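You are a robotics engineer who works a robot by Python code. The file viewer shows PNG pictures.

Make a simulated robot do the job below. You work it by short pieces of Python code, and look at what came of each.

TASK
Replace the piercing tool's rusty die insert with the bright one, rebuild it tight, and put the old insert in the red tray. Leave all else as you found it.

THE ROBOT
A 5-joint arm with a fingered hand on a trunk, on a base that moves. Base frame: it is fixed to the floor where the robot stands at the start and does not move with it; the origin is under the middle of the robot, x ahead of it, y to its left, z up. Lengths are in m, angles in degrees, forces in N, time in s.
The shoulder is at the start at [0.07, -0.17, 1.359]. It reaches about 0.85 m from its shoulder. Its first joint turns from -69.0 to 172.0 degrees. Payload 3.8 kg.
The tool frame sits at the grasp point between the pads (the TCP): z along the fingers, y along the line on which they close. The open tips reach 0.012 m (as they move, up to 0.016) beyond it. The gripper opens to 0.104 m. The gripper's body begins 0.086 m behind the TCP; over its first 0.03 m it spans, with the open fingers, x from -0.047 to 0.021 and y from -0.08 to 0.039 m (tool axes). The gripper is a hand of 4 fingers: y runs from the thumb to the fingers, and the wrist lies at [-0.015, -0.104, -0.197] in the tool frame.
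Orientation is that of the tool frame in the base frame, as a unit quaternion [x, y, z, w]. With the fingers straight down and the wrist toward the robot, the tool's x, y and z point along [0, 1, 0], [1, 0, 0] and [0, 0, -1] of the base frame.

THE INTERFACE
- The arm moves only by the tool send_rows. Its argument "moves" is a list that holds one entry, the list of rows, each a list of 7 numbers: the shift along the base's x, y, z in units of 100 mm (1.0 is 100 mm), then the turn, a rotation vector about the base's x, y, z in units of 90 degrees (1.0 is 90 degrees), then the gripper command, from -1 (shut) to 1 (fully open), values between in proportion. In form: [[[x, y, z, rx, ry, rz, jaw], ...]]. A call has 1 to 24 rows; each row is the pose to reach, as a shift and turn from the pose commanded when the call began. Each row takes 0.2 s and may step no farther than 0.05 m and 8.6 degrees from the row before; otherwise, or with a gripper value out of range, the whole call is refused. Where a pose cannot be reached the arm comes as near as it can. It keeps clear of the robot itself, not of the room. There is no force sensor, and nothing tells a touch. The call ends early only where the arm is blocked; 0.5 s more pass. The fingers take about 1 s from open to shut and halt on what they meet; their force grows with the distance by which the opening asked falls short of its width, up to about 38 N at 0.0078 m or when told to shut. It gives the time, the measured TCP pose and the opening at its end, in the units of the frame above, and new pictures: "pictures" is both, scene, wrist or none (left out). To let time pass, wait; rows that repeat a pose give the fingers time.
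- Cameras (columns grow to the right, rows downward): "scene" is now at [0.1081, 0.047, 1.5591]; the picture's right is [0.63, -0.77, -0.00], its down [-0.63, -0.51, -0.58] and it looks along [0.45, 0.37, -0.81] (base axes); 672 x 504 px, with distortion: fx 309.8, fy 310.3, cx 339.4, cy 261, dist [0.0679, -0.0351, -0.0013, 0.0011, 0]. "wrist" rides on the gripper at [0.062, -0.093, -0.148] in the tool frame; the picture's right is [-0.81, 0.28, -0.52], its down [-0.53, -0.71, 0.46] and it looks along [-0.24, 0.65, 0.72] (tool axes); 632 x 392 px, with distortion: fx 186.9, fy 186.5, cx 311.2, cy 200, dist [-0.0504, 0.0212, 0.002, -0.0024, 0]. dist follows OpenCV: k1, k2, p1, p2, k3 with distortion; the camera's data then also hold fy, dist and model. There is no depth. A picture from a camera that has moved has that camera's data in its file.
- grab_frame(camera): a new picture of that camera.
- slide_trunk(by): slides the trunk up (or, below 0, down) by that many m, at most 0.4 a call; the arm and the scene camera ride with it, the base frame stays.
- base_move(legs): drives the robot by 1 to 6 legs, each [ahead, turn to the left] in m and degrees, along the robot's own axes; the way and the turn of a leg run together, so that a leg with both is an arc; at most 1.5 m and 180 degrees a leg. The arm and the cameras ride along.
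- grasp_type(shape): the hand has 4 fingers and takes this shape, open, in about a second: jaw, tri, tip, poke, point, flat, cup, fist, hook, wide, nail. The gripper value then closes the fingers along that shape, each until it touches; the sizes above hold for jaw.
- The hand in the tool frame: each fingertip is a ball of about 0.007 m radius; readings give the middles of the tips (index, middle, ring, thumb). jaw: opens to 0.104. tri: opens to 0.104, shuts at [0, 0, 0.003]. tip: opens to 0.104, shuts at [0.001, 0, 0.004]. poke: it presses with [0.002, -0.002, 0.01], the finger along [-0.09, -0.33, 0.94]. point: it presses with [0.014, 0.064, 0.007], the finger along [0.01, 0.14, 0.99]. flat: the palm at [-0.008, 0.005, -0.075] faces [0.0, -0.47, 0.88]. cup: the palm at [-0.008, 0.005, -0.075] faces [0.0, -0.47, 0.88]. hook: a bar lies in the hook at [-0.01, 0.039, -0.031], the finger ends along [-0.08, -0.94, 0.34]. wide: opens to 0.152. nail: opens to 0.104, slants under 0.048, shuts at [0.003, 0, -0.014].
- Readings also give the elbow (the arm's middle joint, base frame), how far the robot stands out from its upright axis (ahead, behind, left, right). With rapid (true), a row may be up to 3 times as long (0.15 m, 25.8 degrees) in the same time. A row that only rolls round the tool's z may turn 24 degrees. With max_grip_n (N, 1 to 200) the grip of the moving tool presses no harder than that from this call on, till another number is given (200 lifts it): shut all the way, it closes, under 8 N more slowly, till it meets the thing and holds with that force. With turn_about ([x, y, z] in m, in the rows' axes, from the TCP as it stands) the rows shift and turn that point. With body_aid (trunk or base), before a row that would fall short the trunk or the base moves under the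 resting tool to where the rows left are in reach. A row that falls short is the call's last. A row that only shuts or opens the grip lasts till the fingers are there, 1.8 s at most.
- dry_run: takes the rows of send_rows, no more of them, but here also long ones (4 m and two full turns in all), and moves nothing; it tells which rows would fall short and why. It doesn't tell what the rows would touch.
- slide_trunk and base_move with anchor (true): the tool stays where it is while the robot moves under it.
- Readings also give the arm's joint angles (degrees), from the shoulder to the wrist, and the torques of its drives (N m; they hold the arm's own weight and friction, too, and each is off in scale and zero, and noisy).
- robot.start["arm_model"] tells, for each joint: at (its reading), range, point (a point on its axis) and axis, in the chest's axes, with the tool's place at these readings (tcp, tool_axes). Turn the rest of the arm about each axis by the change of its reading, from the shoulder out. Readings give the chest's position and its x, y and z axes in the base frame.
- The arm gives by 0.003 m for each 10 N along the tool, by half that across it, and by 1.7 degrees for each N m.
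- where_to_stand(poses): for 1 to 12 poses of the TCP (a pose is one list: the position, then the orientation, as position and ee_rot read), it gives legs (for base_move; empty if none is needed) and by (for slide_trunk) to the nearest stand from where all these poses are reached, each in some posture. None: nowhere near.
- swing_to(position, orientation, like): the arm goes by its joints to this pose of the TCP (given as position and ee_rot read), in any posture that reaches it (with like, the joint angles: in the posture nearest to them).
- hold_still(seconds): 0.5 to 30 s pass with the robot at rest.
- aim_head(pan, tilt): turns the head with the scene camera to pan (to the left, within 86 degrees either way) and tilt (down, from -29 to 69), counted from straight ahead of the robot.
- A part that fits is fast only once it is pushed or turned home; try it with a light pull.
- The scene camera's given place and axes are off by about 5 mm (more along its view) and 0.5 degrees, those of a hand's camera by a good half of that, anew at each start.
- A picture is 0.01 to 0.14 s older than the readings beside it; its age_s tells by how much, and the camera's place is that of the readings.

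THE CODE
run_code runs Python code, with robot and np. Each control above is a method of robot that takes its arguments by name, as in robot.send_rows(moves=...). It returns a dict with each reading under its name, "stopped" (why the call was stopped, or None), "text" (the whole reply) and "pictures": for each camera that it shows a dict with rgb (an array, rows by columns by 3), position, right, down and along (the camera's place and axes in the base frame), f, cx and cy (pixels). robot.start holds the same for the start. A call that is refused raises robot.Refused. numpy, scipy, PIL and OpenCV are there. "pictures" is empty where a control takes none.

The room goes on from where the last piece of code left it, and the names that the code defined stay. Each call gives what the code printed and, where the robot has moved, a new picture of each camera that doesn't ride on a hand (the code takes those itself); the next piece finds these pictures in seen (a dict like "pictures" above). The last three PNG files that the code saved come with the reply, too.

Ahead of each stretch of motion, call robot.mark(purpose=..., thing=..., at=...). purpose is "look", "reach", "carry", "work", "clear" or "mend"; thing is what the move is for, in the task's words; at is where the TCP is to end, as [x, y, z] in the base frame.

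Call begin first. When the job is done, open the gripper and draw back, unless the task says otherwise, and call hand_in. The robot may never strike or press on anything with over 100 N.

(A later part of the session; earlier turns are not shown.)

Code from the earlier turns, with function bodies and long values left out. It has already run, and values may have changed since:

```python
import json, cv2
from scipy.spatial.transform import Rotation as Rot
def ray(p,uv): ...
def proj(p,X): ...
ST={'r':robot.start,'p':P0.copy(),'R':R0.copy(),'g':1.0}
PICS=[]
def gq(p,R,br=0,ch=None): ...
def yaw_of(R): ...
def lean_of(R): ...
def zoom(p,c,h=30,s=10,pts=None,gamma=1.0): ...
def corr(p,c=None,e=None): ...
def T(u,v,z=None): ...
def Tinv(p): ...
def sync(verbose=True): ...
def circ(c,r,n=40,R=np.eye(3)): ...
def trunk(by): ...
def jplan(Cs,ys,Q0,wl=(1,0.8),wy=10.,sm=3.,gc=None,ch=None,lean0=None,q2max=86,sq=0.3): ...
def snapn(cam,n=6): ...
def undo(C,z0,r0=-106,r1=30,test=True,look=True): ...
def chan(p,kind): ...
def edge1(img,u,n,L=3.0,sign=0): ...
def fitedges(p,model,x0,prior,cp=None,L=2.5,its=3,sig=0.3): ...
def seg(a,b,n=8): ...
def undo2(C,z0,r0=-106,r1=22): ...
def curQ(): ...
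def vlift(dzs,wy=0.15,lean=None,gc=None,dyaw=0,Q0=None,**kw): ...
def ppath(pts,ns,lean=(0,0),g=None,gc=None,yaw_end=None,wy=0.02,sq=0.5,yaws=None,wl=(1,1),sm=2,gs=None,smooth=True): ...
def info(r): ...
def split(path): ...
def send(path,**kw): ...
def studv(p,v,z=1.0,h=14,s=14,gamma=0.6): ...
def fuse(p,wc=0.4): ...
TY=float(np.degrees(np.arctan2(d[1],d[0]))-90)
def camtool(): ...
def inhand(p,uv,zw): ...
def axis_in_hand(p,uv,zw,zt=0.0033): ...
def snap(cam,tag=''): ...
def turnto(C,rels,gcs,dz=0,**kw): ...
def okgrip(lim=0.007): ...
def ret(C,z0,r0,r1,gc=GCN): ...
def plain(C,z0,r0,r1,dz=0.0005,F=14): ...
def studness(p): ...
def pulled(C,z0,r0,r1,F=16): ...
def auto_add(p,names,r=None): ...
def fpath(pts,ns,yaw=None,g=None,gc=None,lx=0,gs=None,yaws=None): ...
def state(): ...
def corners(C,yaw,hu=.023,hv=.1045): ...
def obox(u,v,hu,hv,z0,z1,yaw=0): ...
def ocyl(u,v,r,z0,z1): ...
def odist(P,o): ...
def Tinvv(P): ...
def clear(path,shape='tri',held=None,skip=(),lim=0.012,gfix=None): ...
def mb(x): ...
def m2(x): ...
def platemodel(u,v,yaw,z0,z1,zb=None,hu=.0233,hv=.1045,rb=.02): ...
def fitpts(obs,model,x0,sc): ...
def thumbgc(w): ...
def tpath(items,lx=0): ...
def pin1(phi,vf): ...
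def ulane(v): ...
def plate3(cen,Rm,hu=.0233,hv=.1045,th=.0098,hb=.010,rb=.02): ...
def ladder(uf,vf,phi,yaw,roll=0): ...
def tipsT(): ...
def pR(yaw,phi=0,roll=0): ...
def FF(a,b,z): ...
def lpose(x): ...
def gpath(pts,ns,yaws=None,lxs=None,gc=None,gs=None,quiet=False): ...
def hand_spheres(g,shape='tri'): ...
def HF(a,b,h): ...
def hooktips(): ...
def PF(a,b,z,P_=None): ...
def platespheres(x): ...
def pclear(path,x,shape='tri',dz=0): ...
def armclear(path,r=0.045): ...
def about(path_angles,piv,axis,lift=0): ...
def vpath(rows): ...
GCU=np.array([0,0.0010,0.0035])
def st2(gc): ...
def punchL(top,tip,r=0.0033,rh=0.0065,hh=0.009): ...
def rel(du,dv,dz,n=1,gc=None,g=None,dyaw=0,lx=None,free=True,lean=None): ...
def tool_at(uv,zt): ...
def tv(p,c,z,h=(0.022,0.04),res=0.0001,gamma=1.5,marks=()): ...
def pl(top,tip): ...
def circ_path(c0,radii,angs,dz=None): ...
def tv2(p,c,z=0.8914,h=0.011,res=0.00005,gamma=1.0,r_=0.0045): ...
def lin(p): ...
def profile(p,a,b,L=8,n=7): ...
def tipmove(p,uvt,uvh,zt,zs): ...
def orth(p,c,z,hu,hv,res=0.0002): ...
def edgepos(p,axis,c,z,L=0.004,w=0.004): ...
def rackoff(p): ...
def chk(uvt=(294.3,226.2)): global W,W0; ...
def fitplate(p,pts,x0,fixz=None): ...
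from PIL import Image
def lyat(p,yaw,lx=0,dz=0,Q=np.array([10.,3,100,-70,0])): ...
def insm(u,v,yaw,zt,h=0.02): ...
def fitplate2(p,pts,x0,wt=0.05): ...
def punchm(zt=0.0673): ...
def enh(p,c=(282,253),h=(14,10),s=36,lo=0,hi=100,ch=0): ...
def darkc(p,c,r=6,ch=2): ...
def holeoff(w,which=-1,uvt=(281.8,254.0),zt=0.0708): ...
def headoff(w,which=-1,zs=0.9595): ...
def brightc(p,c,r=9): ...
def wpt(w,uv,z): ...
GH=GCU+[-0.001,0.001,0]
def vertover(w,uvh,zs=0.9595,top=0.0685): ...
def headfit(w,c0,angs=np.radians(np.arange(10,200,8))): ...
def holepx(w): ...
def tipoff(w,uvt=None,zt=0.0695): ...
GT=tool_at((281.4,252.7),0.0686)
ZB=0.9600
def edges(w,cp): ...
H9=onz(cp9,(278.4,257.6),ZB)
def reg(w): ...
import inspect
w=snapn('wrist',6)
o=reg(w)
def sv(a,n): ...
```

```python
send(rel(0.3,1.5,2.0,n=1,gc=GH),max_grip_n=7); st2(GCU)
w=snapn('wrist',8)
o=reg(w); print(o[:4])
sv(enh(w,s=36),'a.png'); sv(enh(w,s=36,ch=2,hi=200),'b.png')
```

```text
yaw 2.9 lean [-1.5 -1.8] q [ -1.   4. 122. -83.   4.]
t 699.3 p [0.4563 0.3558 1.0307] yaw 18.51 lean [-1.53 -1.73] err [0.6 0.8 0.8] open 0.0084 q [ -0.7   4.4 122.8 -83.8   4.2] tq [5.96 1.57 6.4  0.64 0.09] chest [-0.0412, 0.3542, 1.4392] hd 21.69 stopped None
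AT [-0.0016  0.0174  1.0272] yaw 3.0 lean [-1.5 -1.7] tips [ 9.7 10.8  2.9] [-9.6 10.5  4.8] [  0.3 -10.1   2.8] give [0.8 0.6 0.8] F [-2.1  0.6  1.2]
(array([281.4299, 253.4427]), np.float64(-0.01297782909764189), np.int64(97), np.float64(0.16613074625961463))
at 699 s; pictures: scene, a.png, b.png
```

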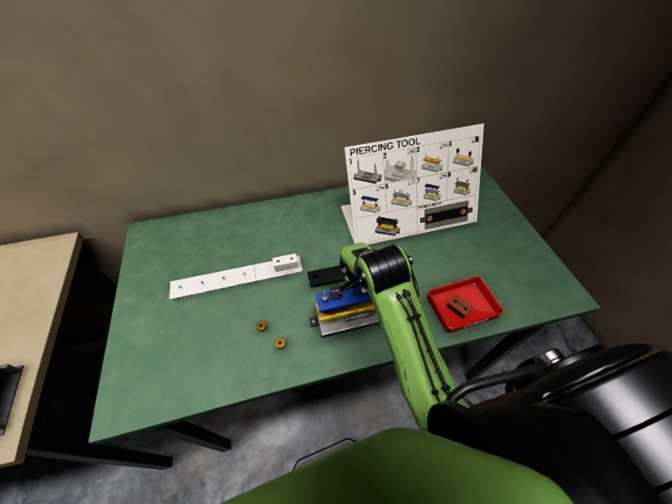

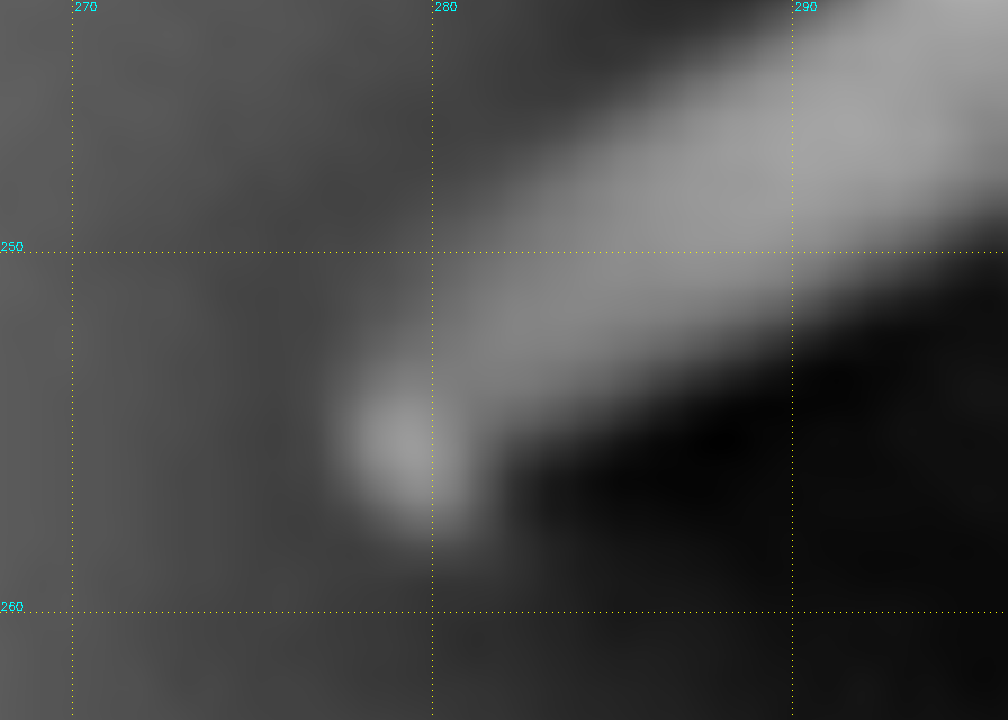

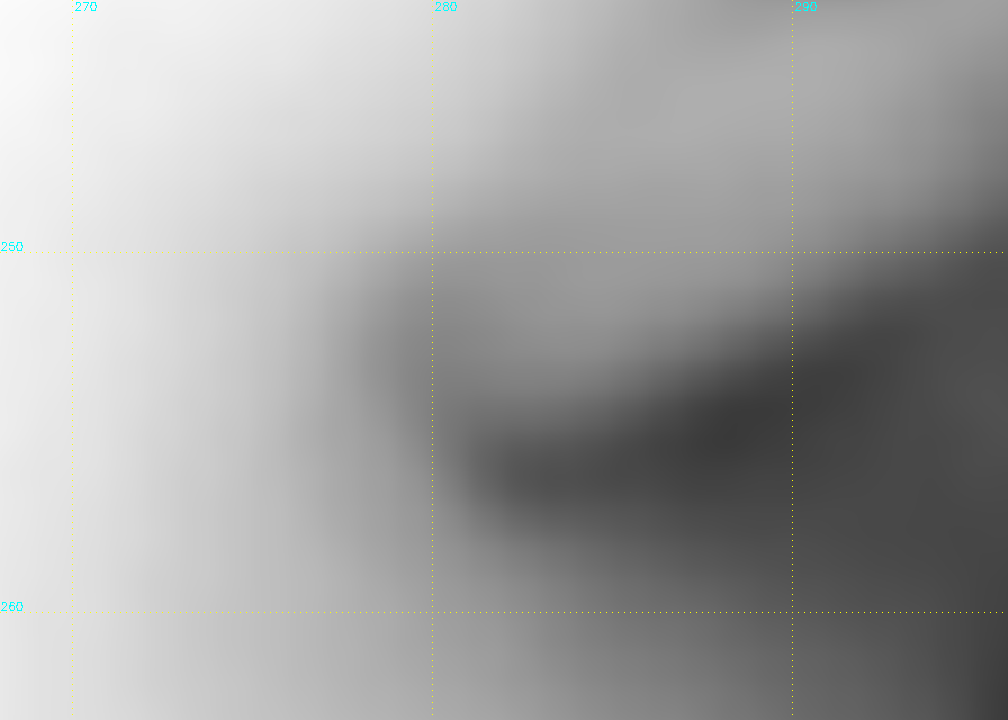

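```python
w_prev=w
send(rel(0.1,-1.0,-0.8,n=1,gc=GH),max_grip_n=7); st2(GCU)
w=snapn('wrist',8)
o=reg(w); print(o[:4])
sv(enh(w,s=36),'a.png'); sv(enh(w,s=36,ch=2,hi=200),'b.png')
```

```text
yaw 2.7 lean [-1.5 -1.8] q [ -1.   5. 122. -83.   5.]
t 700.0 p [0.4562 0.355  1.03  ] yaw 18.42 lean [-1.5  -1.88] err [0.1 1.  0.9] open 0.0084 q [ -0.8   4.6 122.8 -83.7   4.3] tq [5.75 2.51 5.93 0.87 0.08] chest [-0.0412, 0.354, 1.4392] hd 21.69 stopped None
AT [-0.002   0.0166  1.0265] yaw 2.9 lean [-1.5 -1.9] tips [ 9.7 10.8  2.9] [-9.6 10.5  4.8] [  0.3 -10.1   2.8] give [0.4 0.9 0.9] F [ 0.5 -0.3 -0.5]
(array([280.6459, 252.6825]), np.float64(-0.013235525190417485), np.int64(98), np.float64(0.12372863523851783))
at 700 s; pictures: scene, a.png, b.png
```

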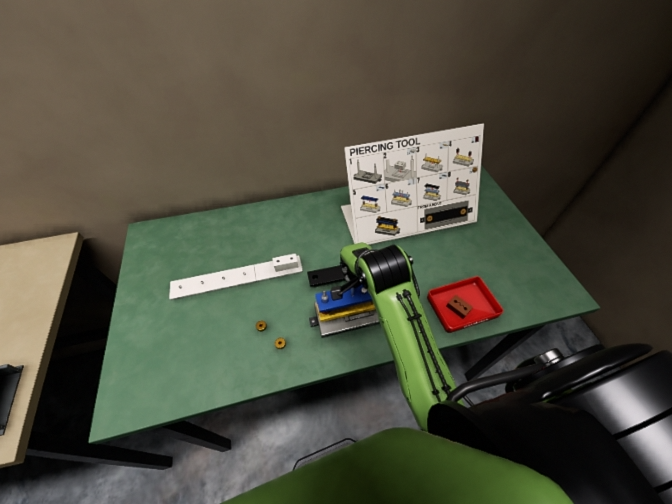

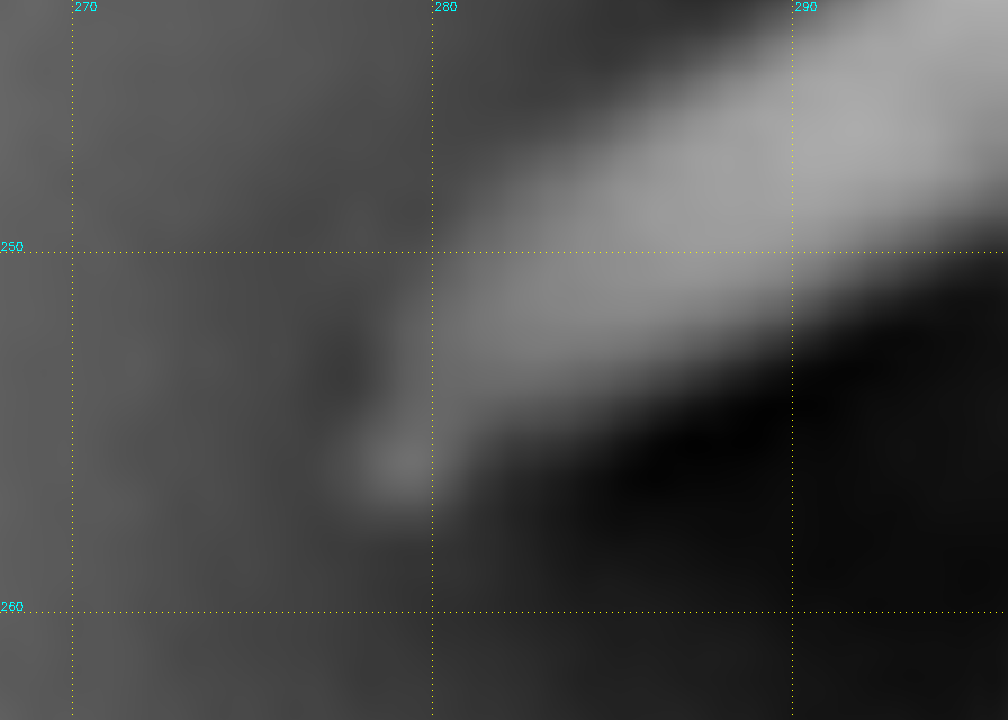

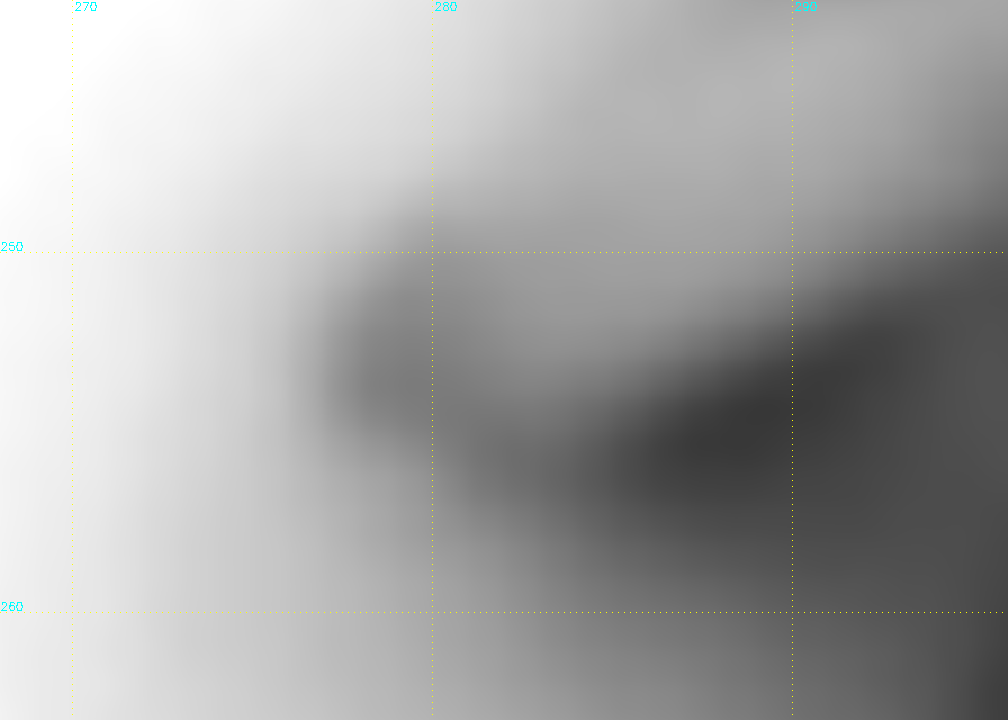

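```python
trunk(-0.006); sync(); st2(GCU)
w=snapn('wrist',8)
o=reg(w); print(o[:4])
sv(enh(w,s=36),'a.png'); sv(enh(w,s=36,ch=2,hi=200),'b.png')
```

```text
t 700.7 p [0.4557 0.3539 1.0273] yaw 18.35 lean [-1.66 -1.91] err [-0.4 -0.1  4.2] open 0.0083 q [ -0.8   4.6 122.7 -83.4   4.3] tq [4.19 2.46 3.96 0.17 0.09] chest [-0.0423, 0.3544, 1.4339] hd 21.69 stopped None
sync shift [0.  0.5 0.1] spread [0.5 0.3 1.1] meas-cmd [-0.4 -0.6  4.1] rot [-0.05 -0.19  0.11]
AT [-0.0027  0.0157  1.0238] yaw 2.8 lean [-1.7 -1.9] tips [9.2 9.5 3.4] [-9.3 10.   2. ] [  0.1 -10.3   3. ] give [-0.5 -0.5  4.1] F [ 0.1  0.  -5.5]
(array([281.9974, 252.3297]), np.float64(-0.017230899161490676), np.int64(98), np.float64(0.1469695398641703))
at 701 s; pictures: scene, a.png, b.png
```

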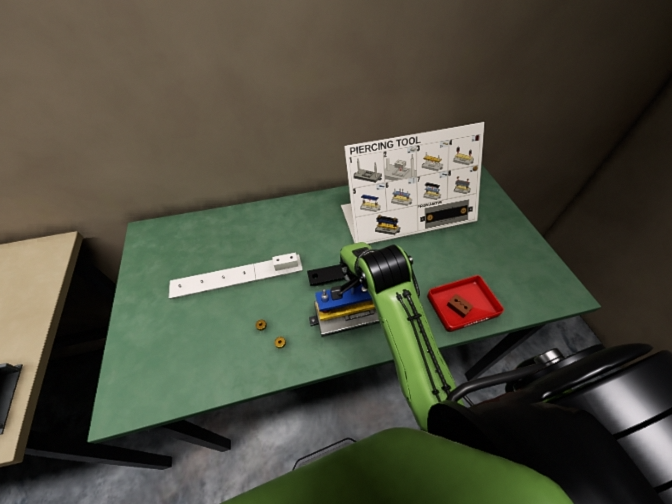

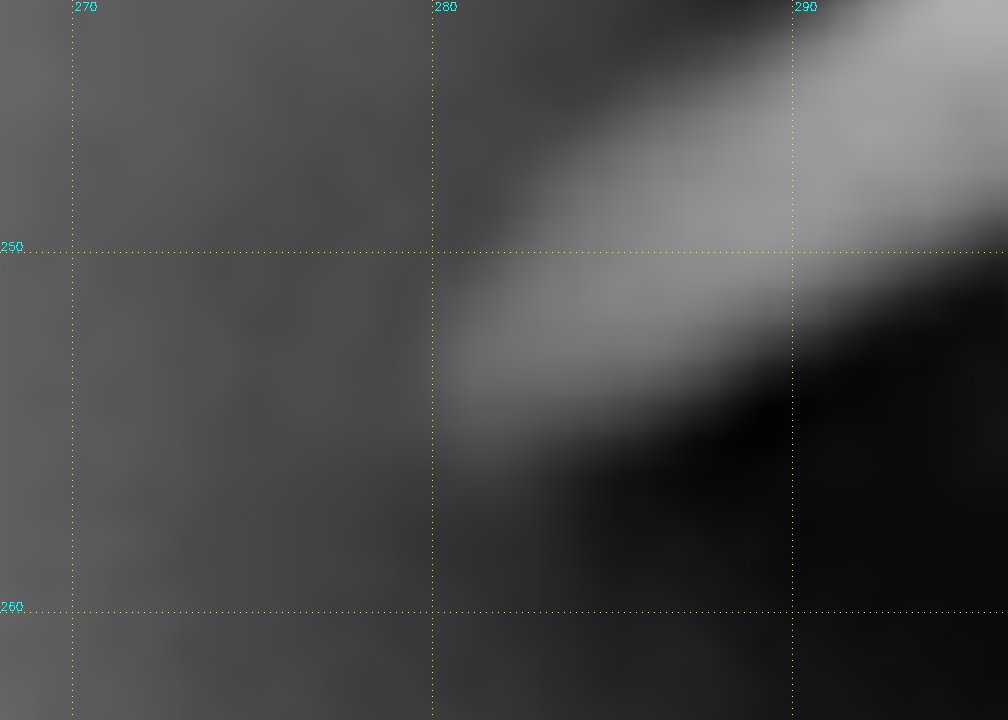

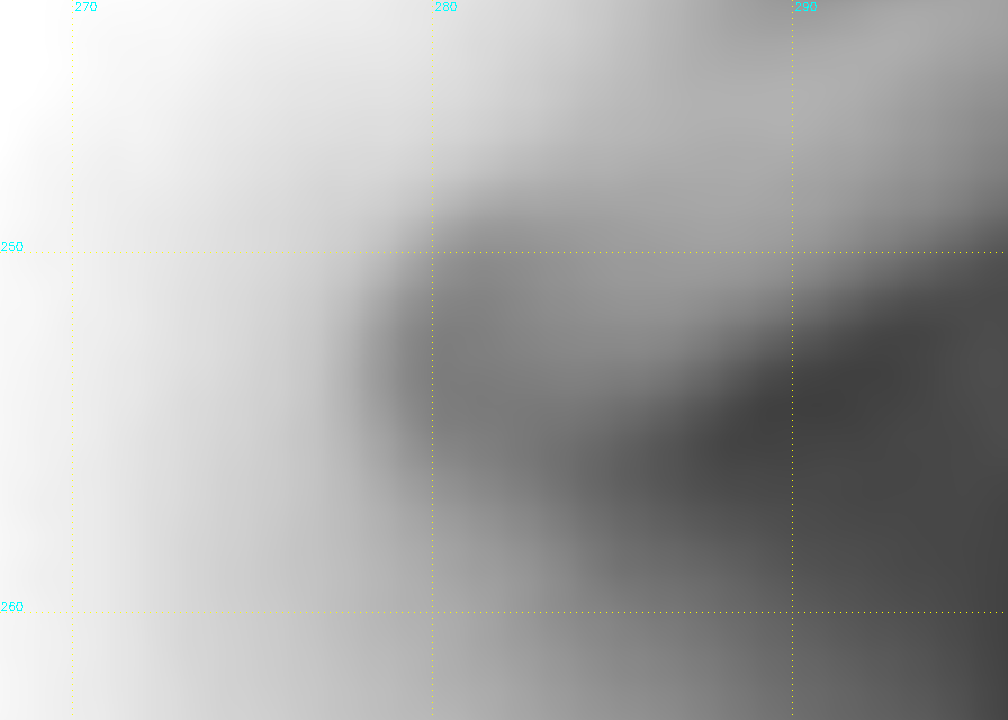

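```python
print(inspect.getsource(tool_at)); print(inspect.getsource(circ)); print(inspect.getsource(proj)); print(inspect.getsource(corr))
print(type(PICS),len(PICS)); 
ws=[p for p in PICS if p['rgb'].shape[1]==632][-4:]
for p in ws: print(Tinv(p['tcp'][0]+p['tcp'][1]@GCU).round(4))
print(H9, Tinv(H9), ZB)
sv(np.hstack([zoom(p,(284,251),(12,10),14) for p in ws]),'a.png')
```

```text
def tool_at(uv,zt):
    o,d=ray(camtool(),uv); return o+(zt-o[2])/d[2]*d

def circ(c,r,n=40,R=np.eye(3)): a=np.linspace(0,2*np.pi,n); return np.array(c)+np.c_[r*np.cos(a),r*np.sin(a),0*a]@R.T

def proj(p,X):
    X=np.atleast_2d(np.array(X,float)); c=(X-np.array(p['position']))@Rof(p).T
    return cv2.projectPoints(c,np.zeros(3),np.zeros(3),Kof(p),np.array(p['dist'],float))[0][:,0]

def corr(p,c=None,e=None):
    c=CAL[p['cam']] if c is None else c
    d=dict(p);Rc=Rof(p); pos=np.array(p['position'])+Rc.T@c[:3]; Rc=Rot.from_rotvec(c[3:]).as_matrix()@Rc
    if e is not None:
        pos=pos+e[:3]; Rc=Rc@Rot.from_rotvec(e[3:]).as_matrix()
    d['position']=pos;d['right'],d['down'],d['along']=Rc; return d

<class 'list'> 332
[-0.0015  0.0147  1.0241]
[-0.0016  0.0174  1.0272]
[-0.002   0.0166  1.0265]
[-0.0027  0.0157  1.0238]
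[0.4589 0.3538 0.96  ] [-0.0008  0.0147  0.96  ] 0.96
at 701 s; pictures: a.png
```

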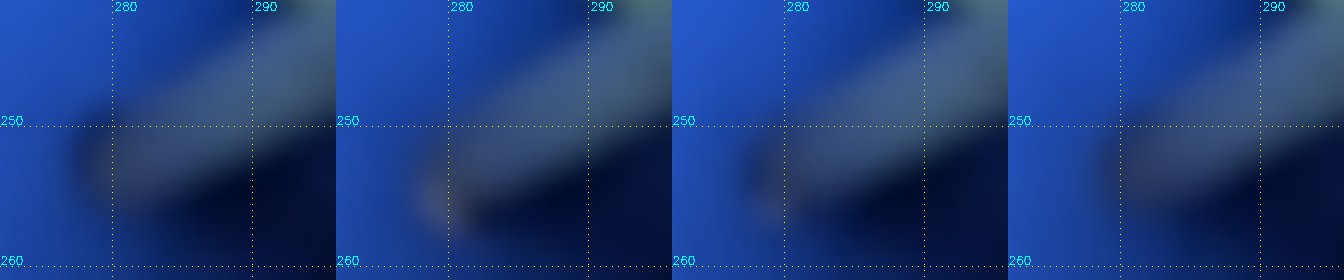

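```python
wl=[(i,p) for i,p in enumerate(PICS) if p['rgb'].shape[1]==632][-60:]
for i,p in wl: print(i,Tinv(p['tcp'][0]+p['tcp'][1]@GCU).round(4), 'yaw %.1f'%(yaw_of(p['tcp'][1])-TY), lean_of(p['tcp'][1]).round(1))
```

```text
264 [-0.0009 -0.0855  1.0157] yaw -19.8 [ 0.3 -0. ]
265 [-0.0001 -0.0868  0.9958] yaw -19.3 [0.1 0.1]
266 [ 0.0006 -0.0849  0.9356] yaw -19.3 [0. 0.]
267 [-0.0852  0.0856  0.9049] yaw 14.5 [0.1 0.1]
268 [-0.0862  0.0874  0.8843] yaw 14.3 [ 0.  -0.2]
269 [0.0017 0.084  1.0391] yaw 14.1 [0.2 0. ]
270 [0.0009 0.0851 1.0039] yaw 14.1 [ 0.1 -0.1]
271 [0.0006 0.0855 0.9385] yaw 14.1 [-0.1 -0.1]
272 [0.1306 0.0079 0.9   ] yaw 1.5 [-0.9 -2.4]
273 [0.13   0.0039 0.8994] yaw 1.8 [-0.9 -2.8]
274 [0.0041 0.     1.0193] yaw -0.5 [-0.8 -1.3]
275 [ 0.0043 -0.0001  0.9936] yaw -0.5 [-1.  -1.4]
277 [ 0.0045 -0.0018  0.978 ] yaw -0.4 [-1.  -1.4]
278 [ 0.0054 -0.0014  0.9705] yaw -0.5 [-1.  -1.4]
279 [ 0.0036 -0.0021  0.9551] yaw -0.4 [-0.9 -1.6]
280 [0.2015 0.1463 0.9465] yaw 16.3 [-0.1  0.3]
282 [0.1997 0.1447 0.9261] yaw 16.2 [-0.1  0.2]
283 [0.1994 0.1452 0.9253] yaw 16.2 [-0.1  0.2]
284 [0.2    0.1447 0.9723] yaw 16.2 [-0.1  0.2]
286 [-0.0019 -0.0139  1.0385] yaw -6.3 [ 0.  -0.2]
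288 [-0.0019 -0.0139  1.0385] yaw -6.3 [ 0.  -0.2]
289 [ 0.0021 -0.0151  1.0322] yaw -6.1 [ 0.1 -0.1]
290 [ 0.0003 -0.0137  1.0291] yaw -6.1 [ 0.1 -0.1]
291 [ 0.0011 -0.0158  1.0224] yaw -6.1 [ 0.1 -0.1]
292 [ 0.0001 -0.0147  1.0118] yaw -6.1 [ 0.1 -0.1]
293 [-0.0006 -0.0149  0.9771] yaw -6.1 [ 0.1 -0.1]
295 [ 0.0009 -0.015   0.9724] yaw -6.2 [-0.1 -0.1]
297 [-0.0004 -0.0149  0.9751] yaw -6.3 [ 0.  -0.2]
298 [-0.0006 -0.015   0.9743] yaw -6.3 [-0.1 -0.2]
299 [-0.0009 -0.0157  0.9685] yaw -6.3 [-0.1 -0.2]
300 [-0.0003 -0.0169  0.9914] yaw -6.4 [-0.2 -0.6]
301 [0.1977 0.1846 0.9476] yaw 21.8 [-0.   0.3]
302 [0.1989 0.1831 0.9241] yaw 21.9 [ 0.1 -0.2]
303 [0.1982 0.1849 0.9258] yaw 22.0 [0. 0.]
304 [0.1995 0.1848 0.9753] yaw 21.9 [ 0.1 -0.2]
305 [0.0008 0.0163 1.0384] yaw 0.2 [-1.5 -0. ]
306 [-0.0009  0.016   1.0313] yaw 0.2 [-1.3  0.1]
307 [0.0002 0.0172 1.0247] yaw 0.2 [-1.6  0. ]
308 [-0.0021  0.0154  1.0237] yaw 0.2 [-1.4 -0.1]
309 [-0.0027  0.015   1.0308] yaw 0.2 [-1.2 -0.1]
311 [-0.002   0.0162  1.0301] yaw 0.0 [ 1.8 -0.5]
312 [-0.0021  0.0154  1.0297] yaw 0.0 [ 1.8 -0.5]
313 [-0.0006  0.0169  1.0281] yaw 0.3 [ 1.9 -0.4]
314 [0.0003 0.0164 1.0236] yaw 0.3 [ 1.9 -0.4]
315 [-0.0006  0.0156  1.0218] yaw 0.2 [ 0.4 -0.3]
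316 [-0.0017  0.0151  1.0239] yaw 0.0 [ 0.7 -0.4]
317 [-0.0031  0.0162  1.0233] yaw -0.2 [ 0.3 -0. ]
318 [-0.0031  0.0162  1.0233] yaw -0.2 [ 0.3 -0. ]
320 [-0.0038  0.0151  1.0255] yaw -0.2 [ 0.5 -0.1]
321 [-0.0029  0.0158  1.0264] yaw 0.3 [-1.1 -0.2]
322 [-0.0042  0.0146  1.026 ] yaw 2.8 [-1.6 -2.1]
323 [-0.0029  0.0162  1.0271] yaw 2.9 [-1.5 -1.9]
324 [-0.0032  0.017   1.0236] yaw 3.0 [-1.8 -1.8]
325 [-0.003   0.0163  1.0225] yaw 2.9 [-1.7 -1.9]
326 [-0.0029  0.0159  1.0246] yaw 2.8 [-1.5 -1.9]
327 [-0.0023  0.0149  1.0228] yaw 2.9 [-1.7 -2. ]
328 [-0.0015  0.0147  1.0241] yaw 2.9 [-1.6 -2. ]
329 [-0.0016  0.0174  1.0272] yaw 3.0 [-1.5 -1.7]
330 [-0.002   0.0166  1.0265] yaw 2.9 [-1.5 -1.9]
331 [-0.0027  0.0157  1.0238] yaw 2.8 [-1.7 -1.9]
at 701 s; pictures: none, as the robot has not moved
```

```python
def g2(p,c,h=(16,13),s=10,gm=0.7): return zoom(p,c,h,s,gamma=gm)
r1=np.hstack([g2(PICS[i],(282,253)) for i in (286,289,290,291)])
r2=np.hstack([g2(PICS[i],(282,253)) for i in (305,306,309,311)])
r3=np.hstack([g2(PICS[i],(282,253)) for i in (307,314,324,331)])
sv(np.vstack([r1,r2,r3]),'a.png')
sv(np.hstack([zoom(PICS[i],(290,247),(30,24),10,gamma=0.8) for i in (284,304)]),'b.png')
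```

```text
at 701 s; pictures: a.png, b.png
```

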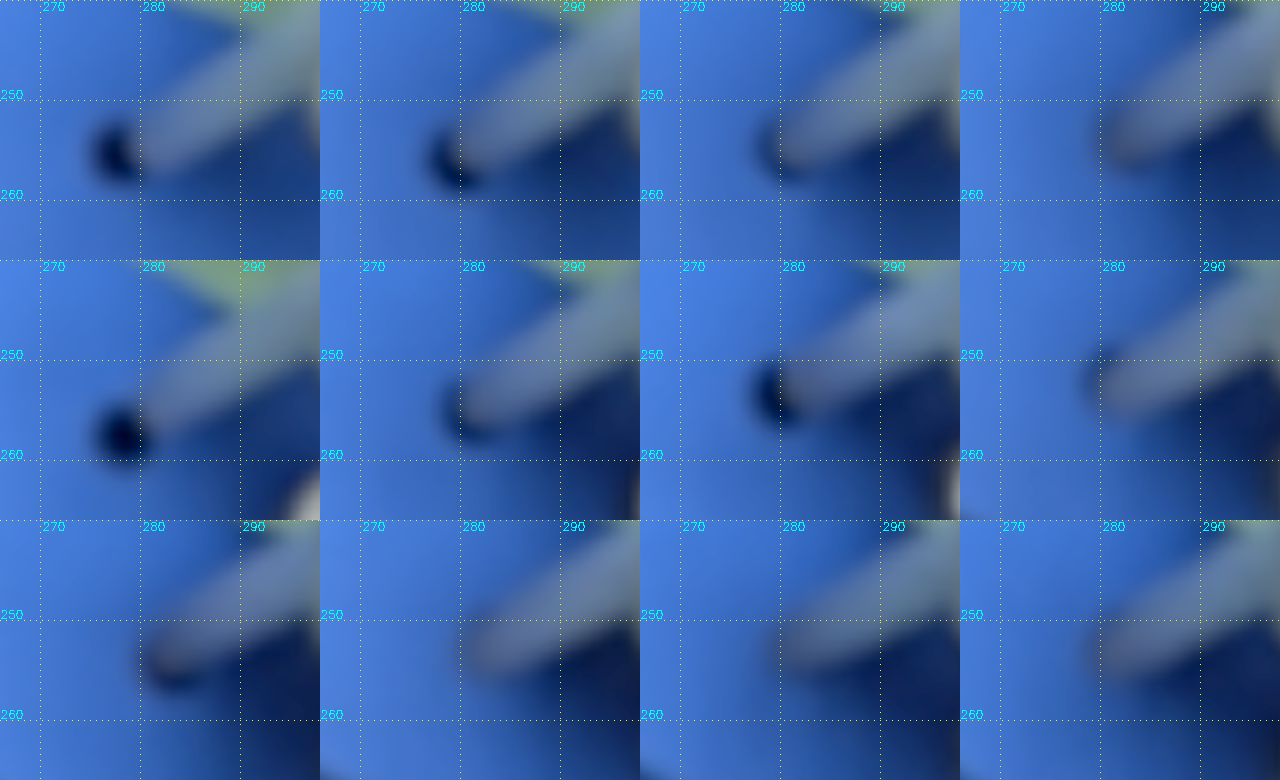

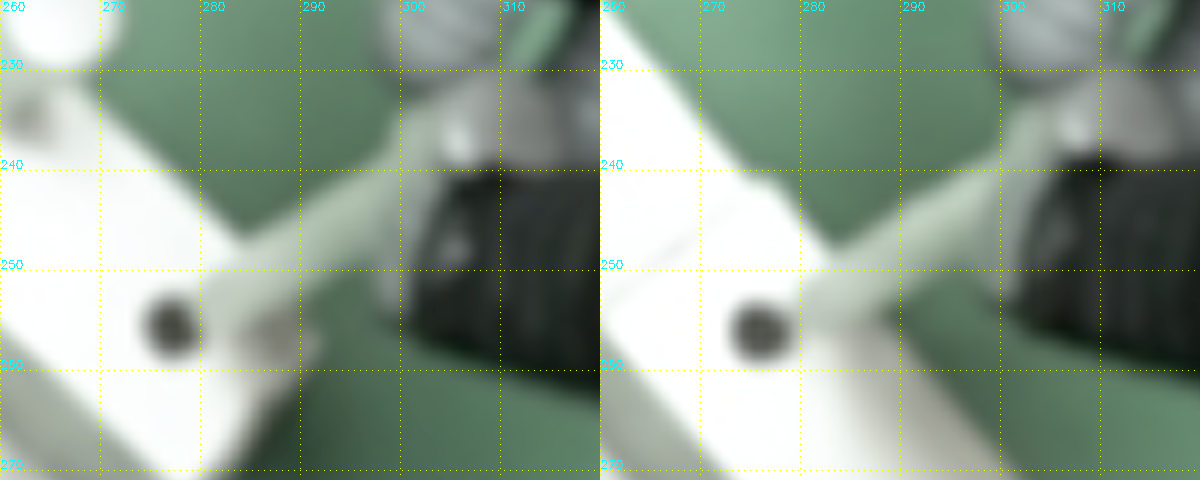

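```python
print(proj(camtool(),GT))
def tipath(pts,leans,gc=None,g=None):
    gc=GT if gc is None else gc; y=yaw_of(ST['R']); Q=gq(ST['p'],ST['R'])[1]; out=[]
    for X,l in zip(pts,leans):
        r=jplan(np.array(X)[None],np.array([y]),Q[None],wl=(10,10),wy=0.01,lean0=np.array(l,float)[None],gc=gc); Q=r['Q'][0]; assert r['e']<3e-4
        out.append((r['P'][0],r['R'][0],ST['g'] if g is None else g)); R=r['R'][0]; ax=R@(GH-GT); ax/=np.linalg.norm(ax)
        print('tip',Tinv(X).round(4),'yaw %.1f'%(r['y'][0]-TY),'lean',r['t'][0].round(1),'head tilt uv',np.degrees(np.arcsin((Tinv(X+ax)-Tinv(X))[:2])).round(1),'q',Q.round(0))
    return out
print('cmd tip',Tinv(ST['p']+ST['R']@GT).round(4),'lean',lean_of(ST['R']))
Hh=wpt(w,reg(w)[0],0.9595); print('hole',Tinv(Hh).round(4))
for l in ([-1.5,-1.8],[-1.5,13],[-1.5,-16],[13,-1.8]): tipath([T(0,0.015,0.966)],[l])
```

```text
[[281.4 252.7]]
cmd tip [-0.0005  0.0154  0.9546] lean [-1.5 -1.8]
hole [-0.0005  0.0146  0.9599]
tip [-0.     0.015  0.966] yaw 2.6 lean [-1.5 -1.8] head tilt uv [-0.6 -0.1] q [  0.   5. 124. -86.   5.]
tip [-0.     0.015  0.966] yaw -20.6 lean [-1.5 13. ] head tilt uv [ -5.7 -13.7] q [ -5.  10. 126. -82.  35.]
tip [-0.     0.015  0.966] yaw 25.8 lean [ -1.5 -16. ] head tilt uv [-6.6 12.4] q [ -2.  -0. 125. -82. -25.]
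tip [-0.     0.015  0.966] yaw -0.4 lean [13.  -1.8] head tilt uv [13.9 -0.2] q [  12.    4.  113. -101.    6.]
at 701 s; pictures: none, as the robot has not moved
```

```python
hs=np.array([Tinv(wpt(p,reg(p)[0],0.9595)) for p in ws]); print(hs.round(4)); HB=hs.mean(0); HB[2]=0.9597
def TH(du,dv,dz): return T(HB[0]+du/1e3,HB[1]+dv/1e3,HB[2]+dz/1e3)
pa=tipath([TH(0,0.3,3),TH(2,0,5.5),TH(4,0,6),TH(5,0,6)],[[-1.5,-1.8],[-6,-1.8],[-11.5,-1.8],[-16,-1.8]])
print(robot.dry_run(moves=[[[*((p-ST['p'])*10),*(Rot.from_matrix(R@ST['R'].T).as_rotvec()/(np.pi/2)),-1] for p,R,g in pa]])['text'][:300])
robot.mark(purpose="mend",thing="punch",at=[float(x) for x in pa[-1][0]])
send(pa,max_grip_n=7); st2(GT)
w=snapn('wrist',8)
o=reg(w); print(o[:4]); print('dark',darkc(w,o[0],r=5))
sv(np.hstack([enh(w,s=22),enh(w,s=22,ch=2,hi=200)]),'a.png'); sv(np.hstack([zoom(ws[2],(288,248),(22,18),14,gamma=0.7),zoom(w,(288,248),(22,18),14,gamma=0.7)]),'b.png')
```

```text
[[ 0.0001  0.0151  0.9593]
 [ 0.0002  0.0156  0.9602]
 [-0.      0.0162  0.9599]
 [-0.0005  0.0146  0.9599]]
tip [-0.0001  0.0157  0.9627] yaw 2.8 lean [-1.5 -1.8] head tilt uv [-0.6 -0.1] q [ -0.   5. 123. -85.   4.]
tip [0.0019 0.0154 0.9652] yaw 3.3 lean [-6.  -1.8] head tilt uv [-5.1 -0.4] q [ -4.   5. 126. -79.   5.]
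tip [0.0039 0.0154 0.9657] yaw 4.1 lean [-11.5  -1.8] head tilt uv [-10.6  -0.9] q [ -9.   5. 127. -70.   5.]
tip [0.0049 0.0154 0.9657] yaw 4.8 lean [-16.   -1.8] head tilt uv [-15.   -1.4] q [-12.   6. 128. -62.   5.]
every row is in reach
fingertips at the last pose, as now bent (base frame): [[0.451, 0.362, 1.031], [0.458, 0.345, 1.031], [0.432, 0.321, 1.094], [0.437, 0.347, 1.027]]
t 702.0 p [0.4445 0.349  1.0338] yaw 20.53 lean [-16.08  -2.  ] err [-0.8 -0.9  2.4] open 0.0081 q [-12.7   6.2 128.2 -62.6   5.2] tq [3.42 2.39 5.99 0.85 0.09] chest [-0.0393, 0.3551, 1.434] hd 21.69 stopped None
AT [0.004  0.0145 0.9682] yaw 5.0 lean [-16.1  -2. ] tips [9.3 9.6 2.9] [-9.4 10.4  4. ] [  0.1 -10.3   3. ] give [-1.  -0.7  2.4] F [-2.1 -0.4 -0.1]
(array([276.8926, 257.9852]), np.float64(-0.04153668663183896), np.int64(109), np.float64(0.2634201728425409))
dark [277.5717 258.2303]
at 702 s; pictures: scene, a.png, b.png
```

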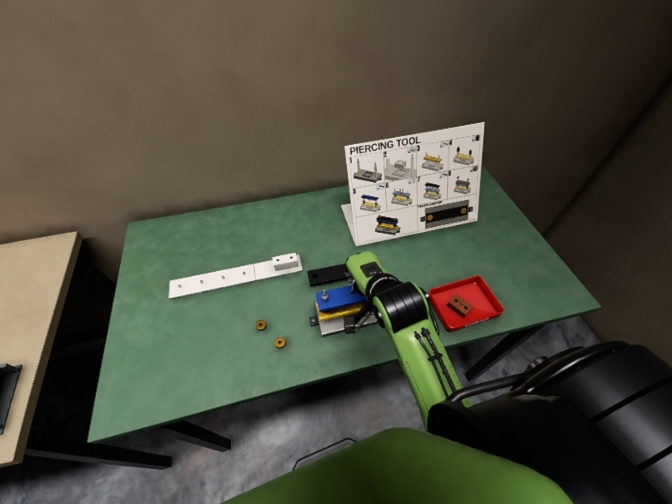

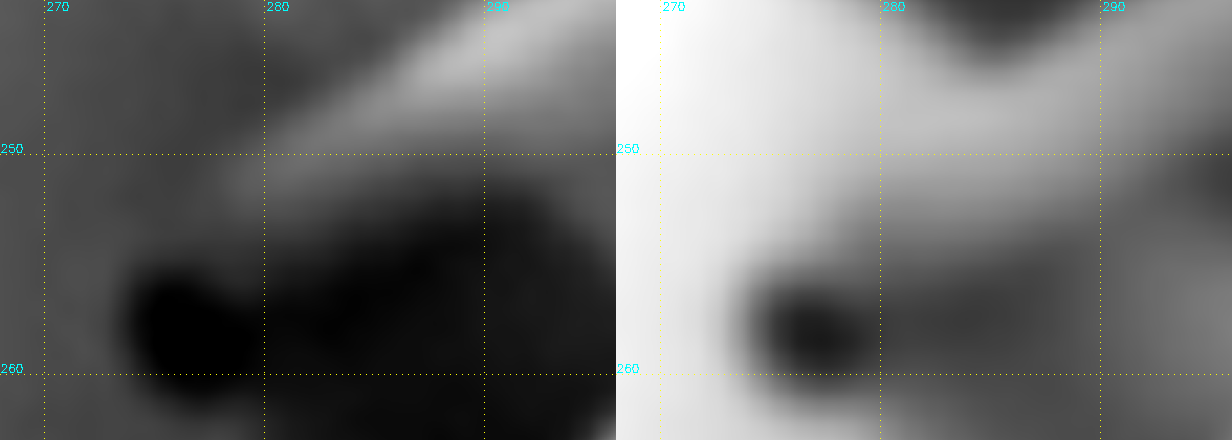

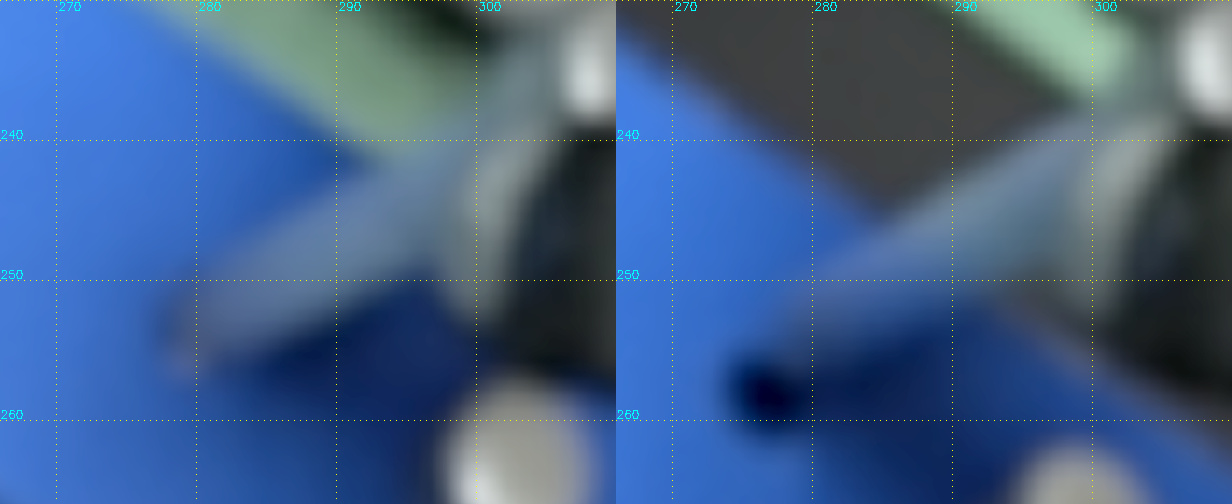

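```python
w=snapn('wrist',16)
def ratio(p,c=(284,251),h=(14,11),s=22,lo=0.1,hi=0.5):
    q=dict(p); a=p['rgb'].astype('f4'); r=(a[...,0]+3)/(a[...,2]+15); r=np.clip((r-lo)/(hi-lo),0,1)*255; q['rgb']=np.repeat(r[...,None],3,2).astype('u1'); return zoom(q,c,h,s)
def gradm(p,c=(284,251),h=(14,11),s=22,hi=25):
    q=dict(p); a=np.log(p['rgb'].astype('f4')+12)*100; g=np.sqrt(sum(cv2.Sobel(a[...,k],cv2.CV_32F,1,0)**2+cv2.Sobel(a[...,k],cv2.CV_32F,0,1)**2 for k in range(3)))/8
    q['rgb']=np.repeat(np.clip(g/hi*255,0,255)[...,None],3,2).astype('u1'); return zoom(q,c,h,s)
sv(np.vstack([np.hstack([ratio(PICS[305]),ratio(w)]),np.hstack([gradm(PICS[305]),gradm(w)])]),'a.png')
sv(np.vstack([np.hstack([ratio(ws[1]),ratio(ws[3])]),np.hstack([gradm(ws[1]),gradm(ws[3])])]),'b.png')
```

```text
at 702 s; pictures: a.png, b.png
```

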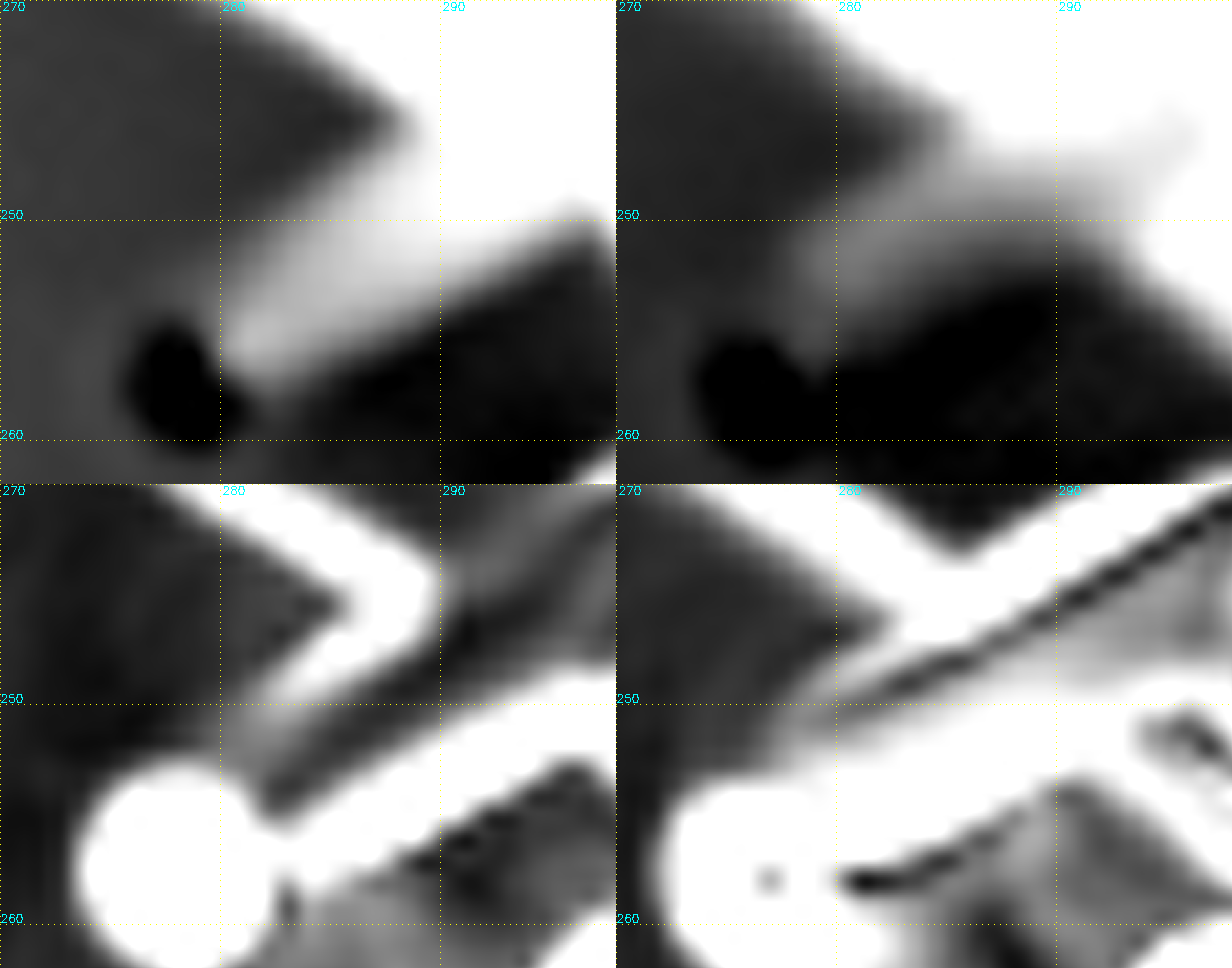

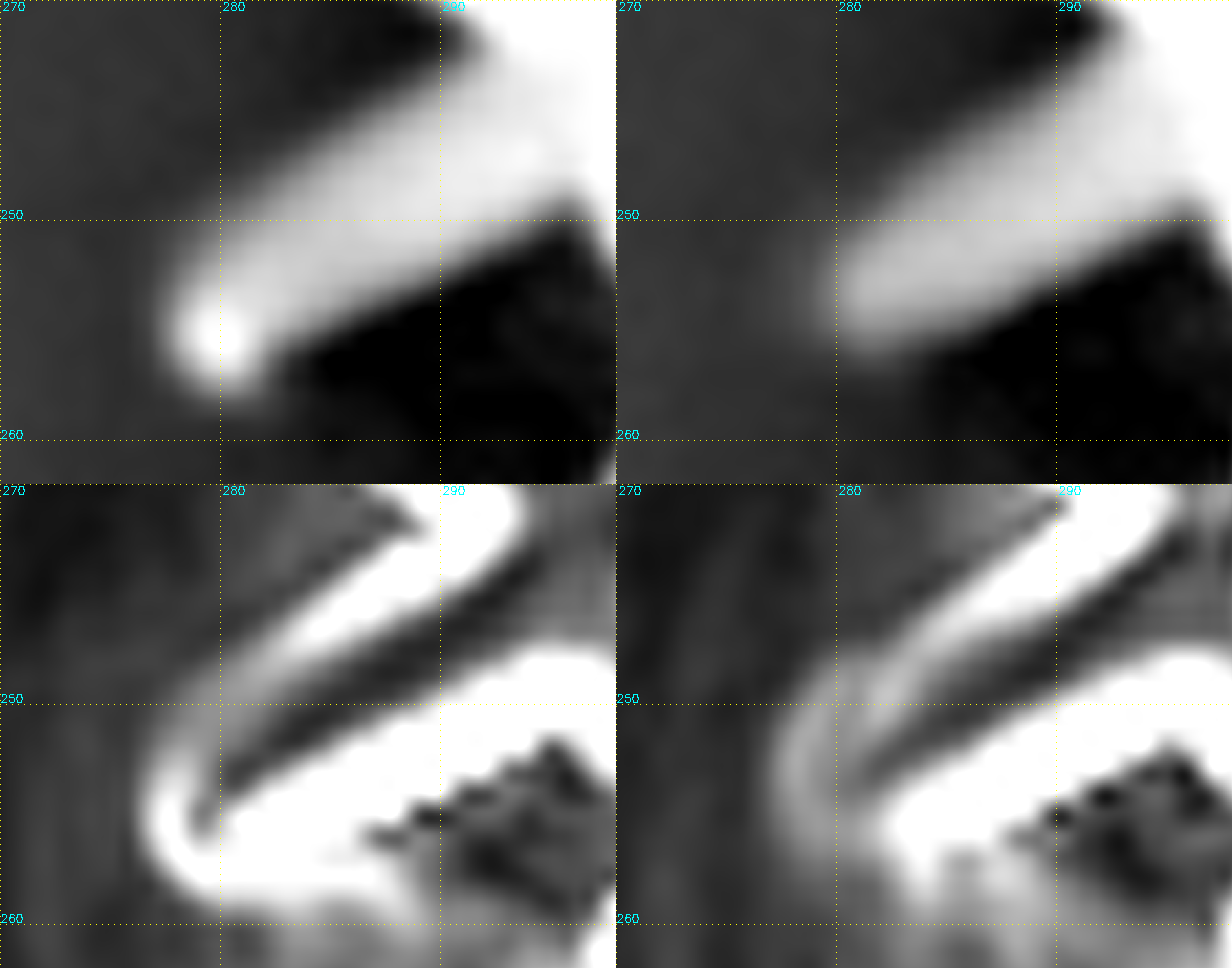

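```python
o=reg(w); print(o[:4]); P,R=w['tcp']
GT2=tool_at((279.7,252.8),0.0683); print(GT2)
hw=wpt(w,o[0],0.9597); print('hole',Tinv(hw).round(4),'tip',Tinv(P+R@GT2).round(4),'tip-hole',((Tinv(P+R@GT2)-Tinv(hw))*1000).round(2))
# by the registered camera
d=o[4]; oc,dc=ray(d,(279.7,252.8)); o2,d2=ray(camtool(),(279.7,252.8)); L=np.linalg.norm(GT2-o2); tp=oc+dc/np.linalg.norm(dc)*L
print('registered: tip-hole',((Tinv(tp)-Tinv(H9))*1000).round(2))
for p in ws:
    d=reg(p)[4]; oc,dc=ray(d,(281.4,252.7)); o2,d2=ray(camtool(),(281.4,252.7)); L=np.linalg.norm(GT-o2); print('earlier',((Tinv(oc+dc/np.linalg.norm(dc)*L)-Tinv(H9))*1000).round(2), 'kin z',round((p['tcp'][0]+p['tcp'][1]@GT)[2]-0.9597,4))
c=corr(w); b=proj(c,P+R@GT2)[0]
for nm,dv in (('u',T(0.001,0,0)-T(0,0,0)),('v',T(0,0.001,0)-T(0,0,0)),('z',np.array([0,0,0.001]))): print(nm,(proj(c,P+R@GT2+dv)[0]-b).round(2))
sync()
```

```text
(array([276.8463, 257.9938]), np.float64(-0.04129378488889701), np.int64(109), np.float64(0.2516174810868638))
[ 0.0032 -0.0003  0.0683]
hole [-0.001   0.0152  0.9612] tip [0.0025 0.0165 0.968 ] tip-hole [3.55 1.31 6.77]
registered: tip-hole [3.32 1.39 7.01]
earlier [ 0.23 -1.39 -0.31] kin z -0.0006
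earlier [-0.12  1.04  1.96] kin z 0.0024
earlier [-0.31 -0.38  1.75] kin z 0.0017
earlier [-0.05  0.01 -1.63] kin z -0.0009
u [ 0.26 -0.6 ]
v [-0.65 -0.44]
z [ 0.42 -0.38]
sync shift [0.  0.1 0.1] spread [0.6 0.3 0.9] meas-cmd [-0.8 -1.   2.3] rot [-0.16 -0.15  0.13]
at 702 s; pictures: scene
```

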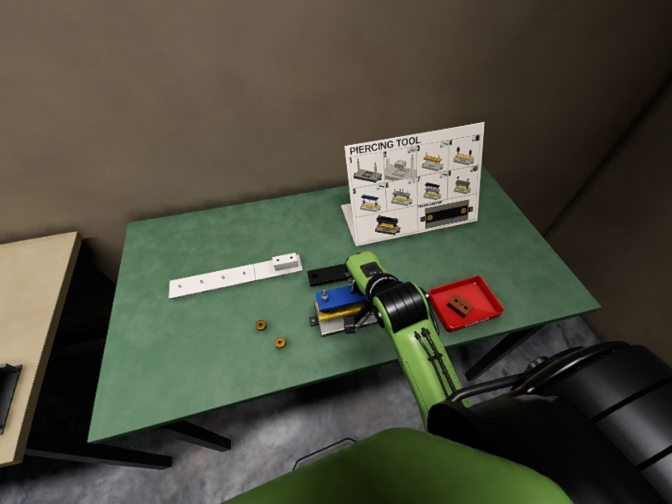

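```python
def tiprel(w,uv,zt=0.0683):
    o=reg(w); d=o[4]; oc,dc=ray(d,uv); o2,d2=ray(camtool(),uv); g=tool_at(uv,zt); L=np.linalg.norm(g-o2); P,R=w['tcp']
    print('hole px',o[0].round(2),'tip-hole',((Tinv(oc+dc/np.linalg.norm(dc)*L)-Tinv(H9))*1000).round(2),'kin z %.1f'%(((P+R@g)[2]-0.9597)*1000),'cmd z %.1f'%(((ST['p']+ST['R']@g)[2]-0.9597)*1000))
GT=GT2
send(rel(-0.9,-1.3,-3.8,n=1,gc=GT),max_grip_n=7); st2(GT)
w=snapn('wrist',16); tiprel(w,(279.7,252.8))
sv(np.vstack([np.hstack([ratio(w),enh(w,c=(284,251),h=(14,11),s=22,hi=80)]),np.hstack([gradm(w,hi=40),enh(w,c=(284,251),h=(14,11),s=22,ch=2,hi=200)])]),'a.png')
```

```text
yaw 4.8 lean [-16.   -1.8] q [-13.   6. 127. -62.   5.]
t 702.4 p [0.4438 0.3479 1.0291] yaw 20.42 lean [-15.92  -1.96] err [-1.  -0.6  1.4] open 0.0081 q [-12.9   6.4 127.7 -61.9   5.4] tq [3.23 3.14 6.31 1.07 0.07] chest [-0.0395, 0.3549, 1.434] hd 21.69 stopped None
AT [0.0014 0.0156 0.9633] yaw 4.9 lean [-15.9  -2. ] tips [9.3 9.6 2.9] [-9.4 10.4  4. ] [  0.1 -10.3   3. ] give [-1.1 -0.3  1.4] F [-1.6 -1.9  0.9]
hole px [277.46 255.83] tip-hole [ 2.77 -0.02  3.66] kin z 3.6 cmd z 2.2
at 702 s; pictures: scene, a.png
```

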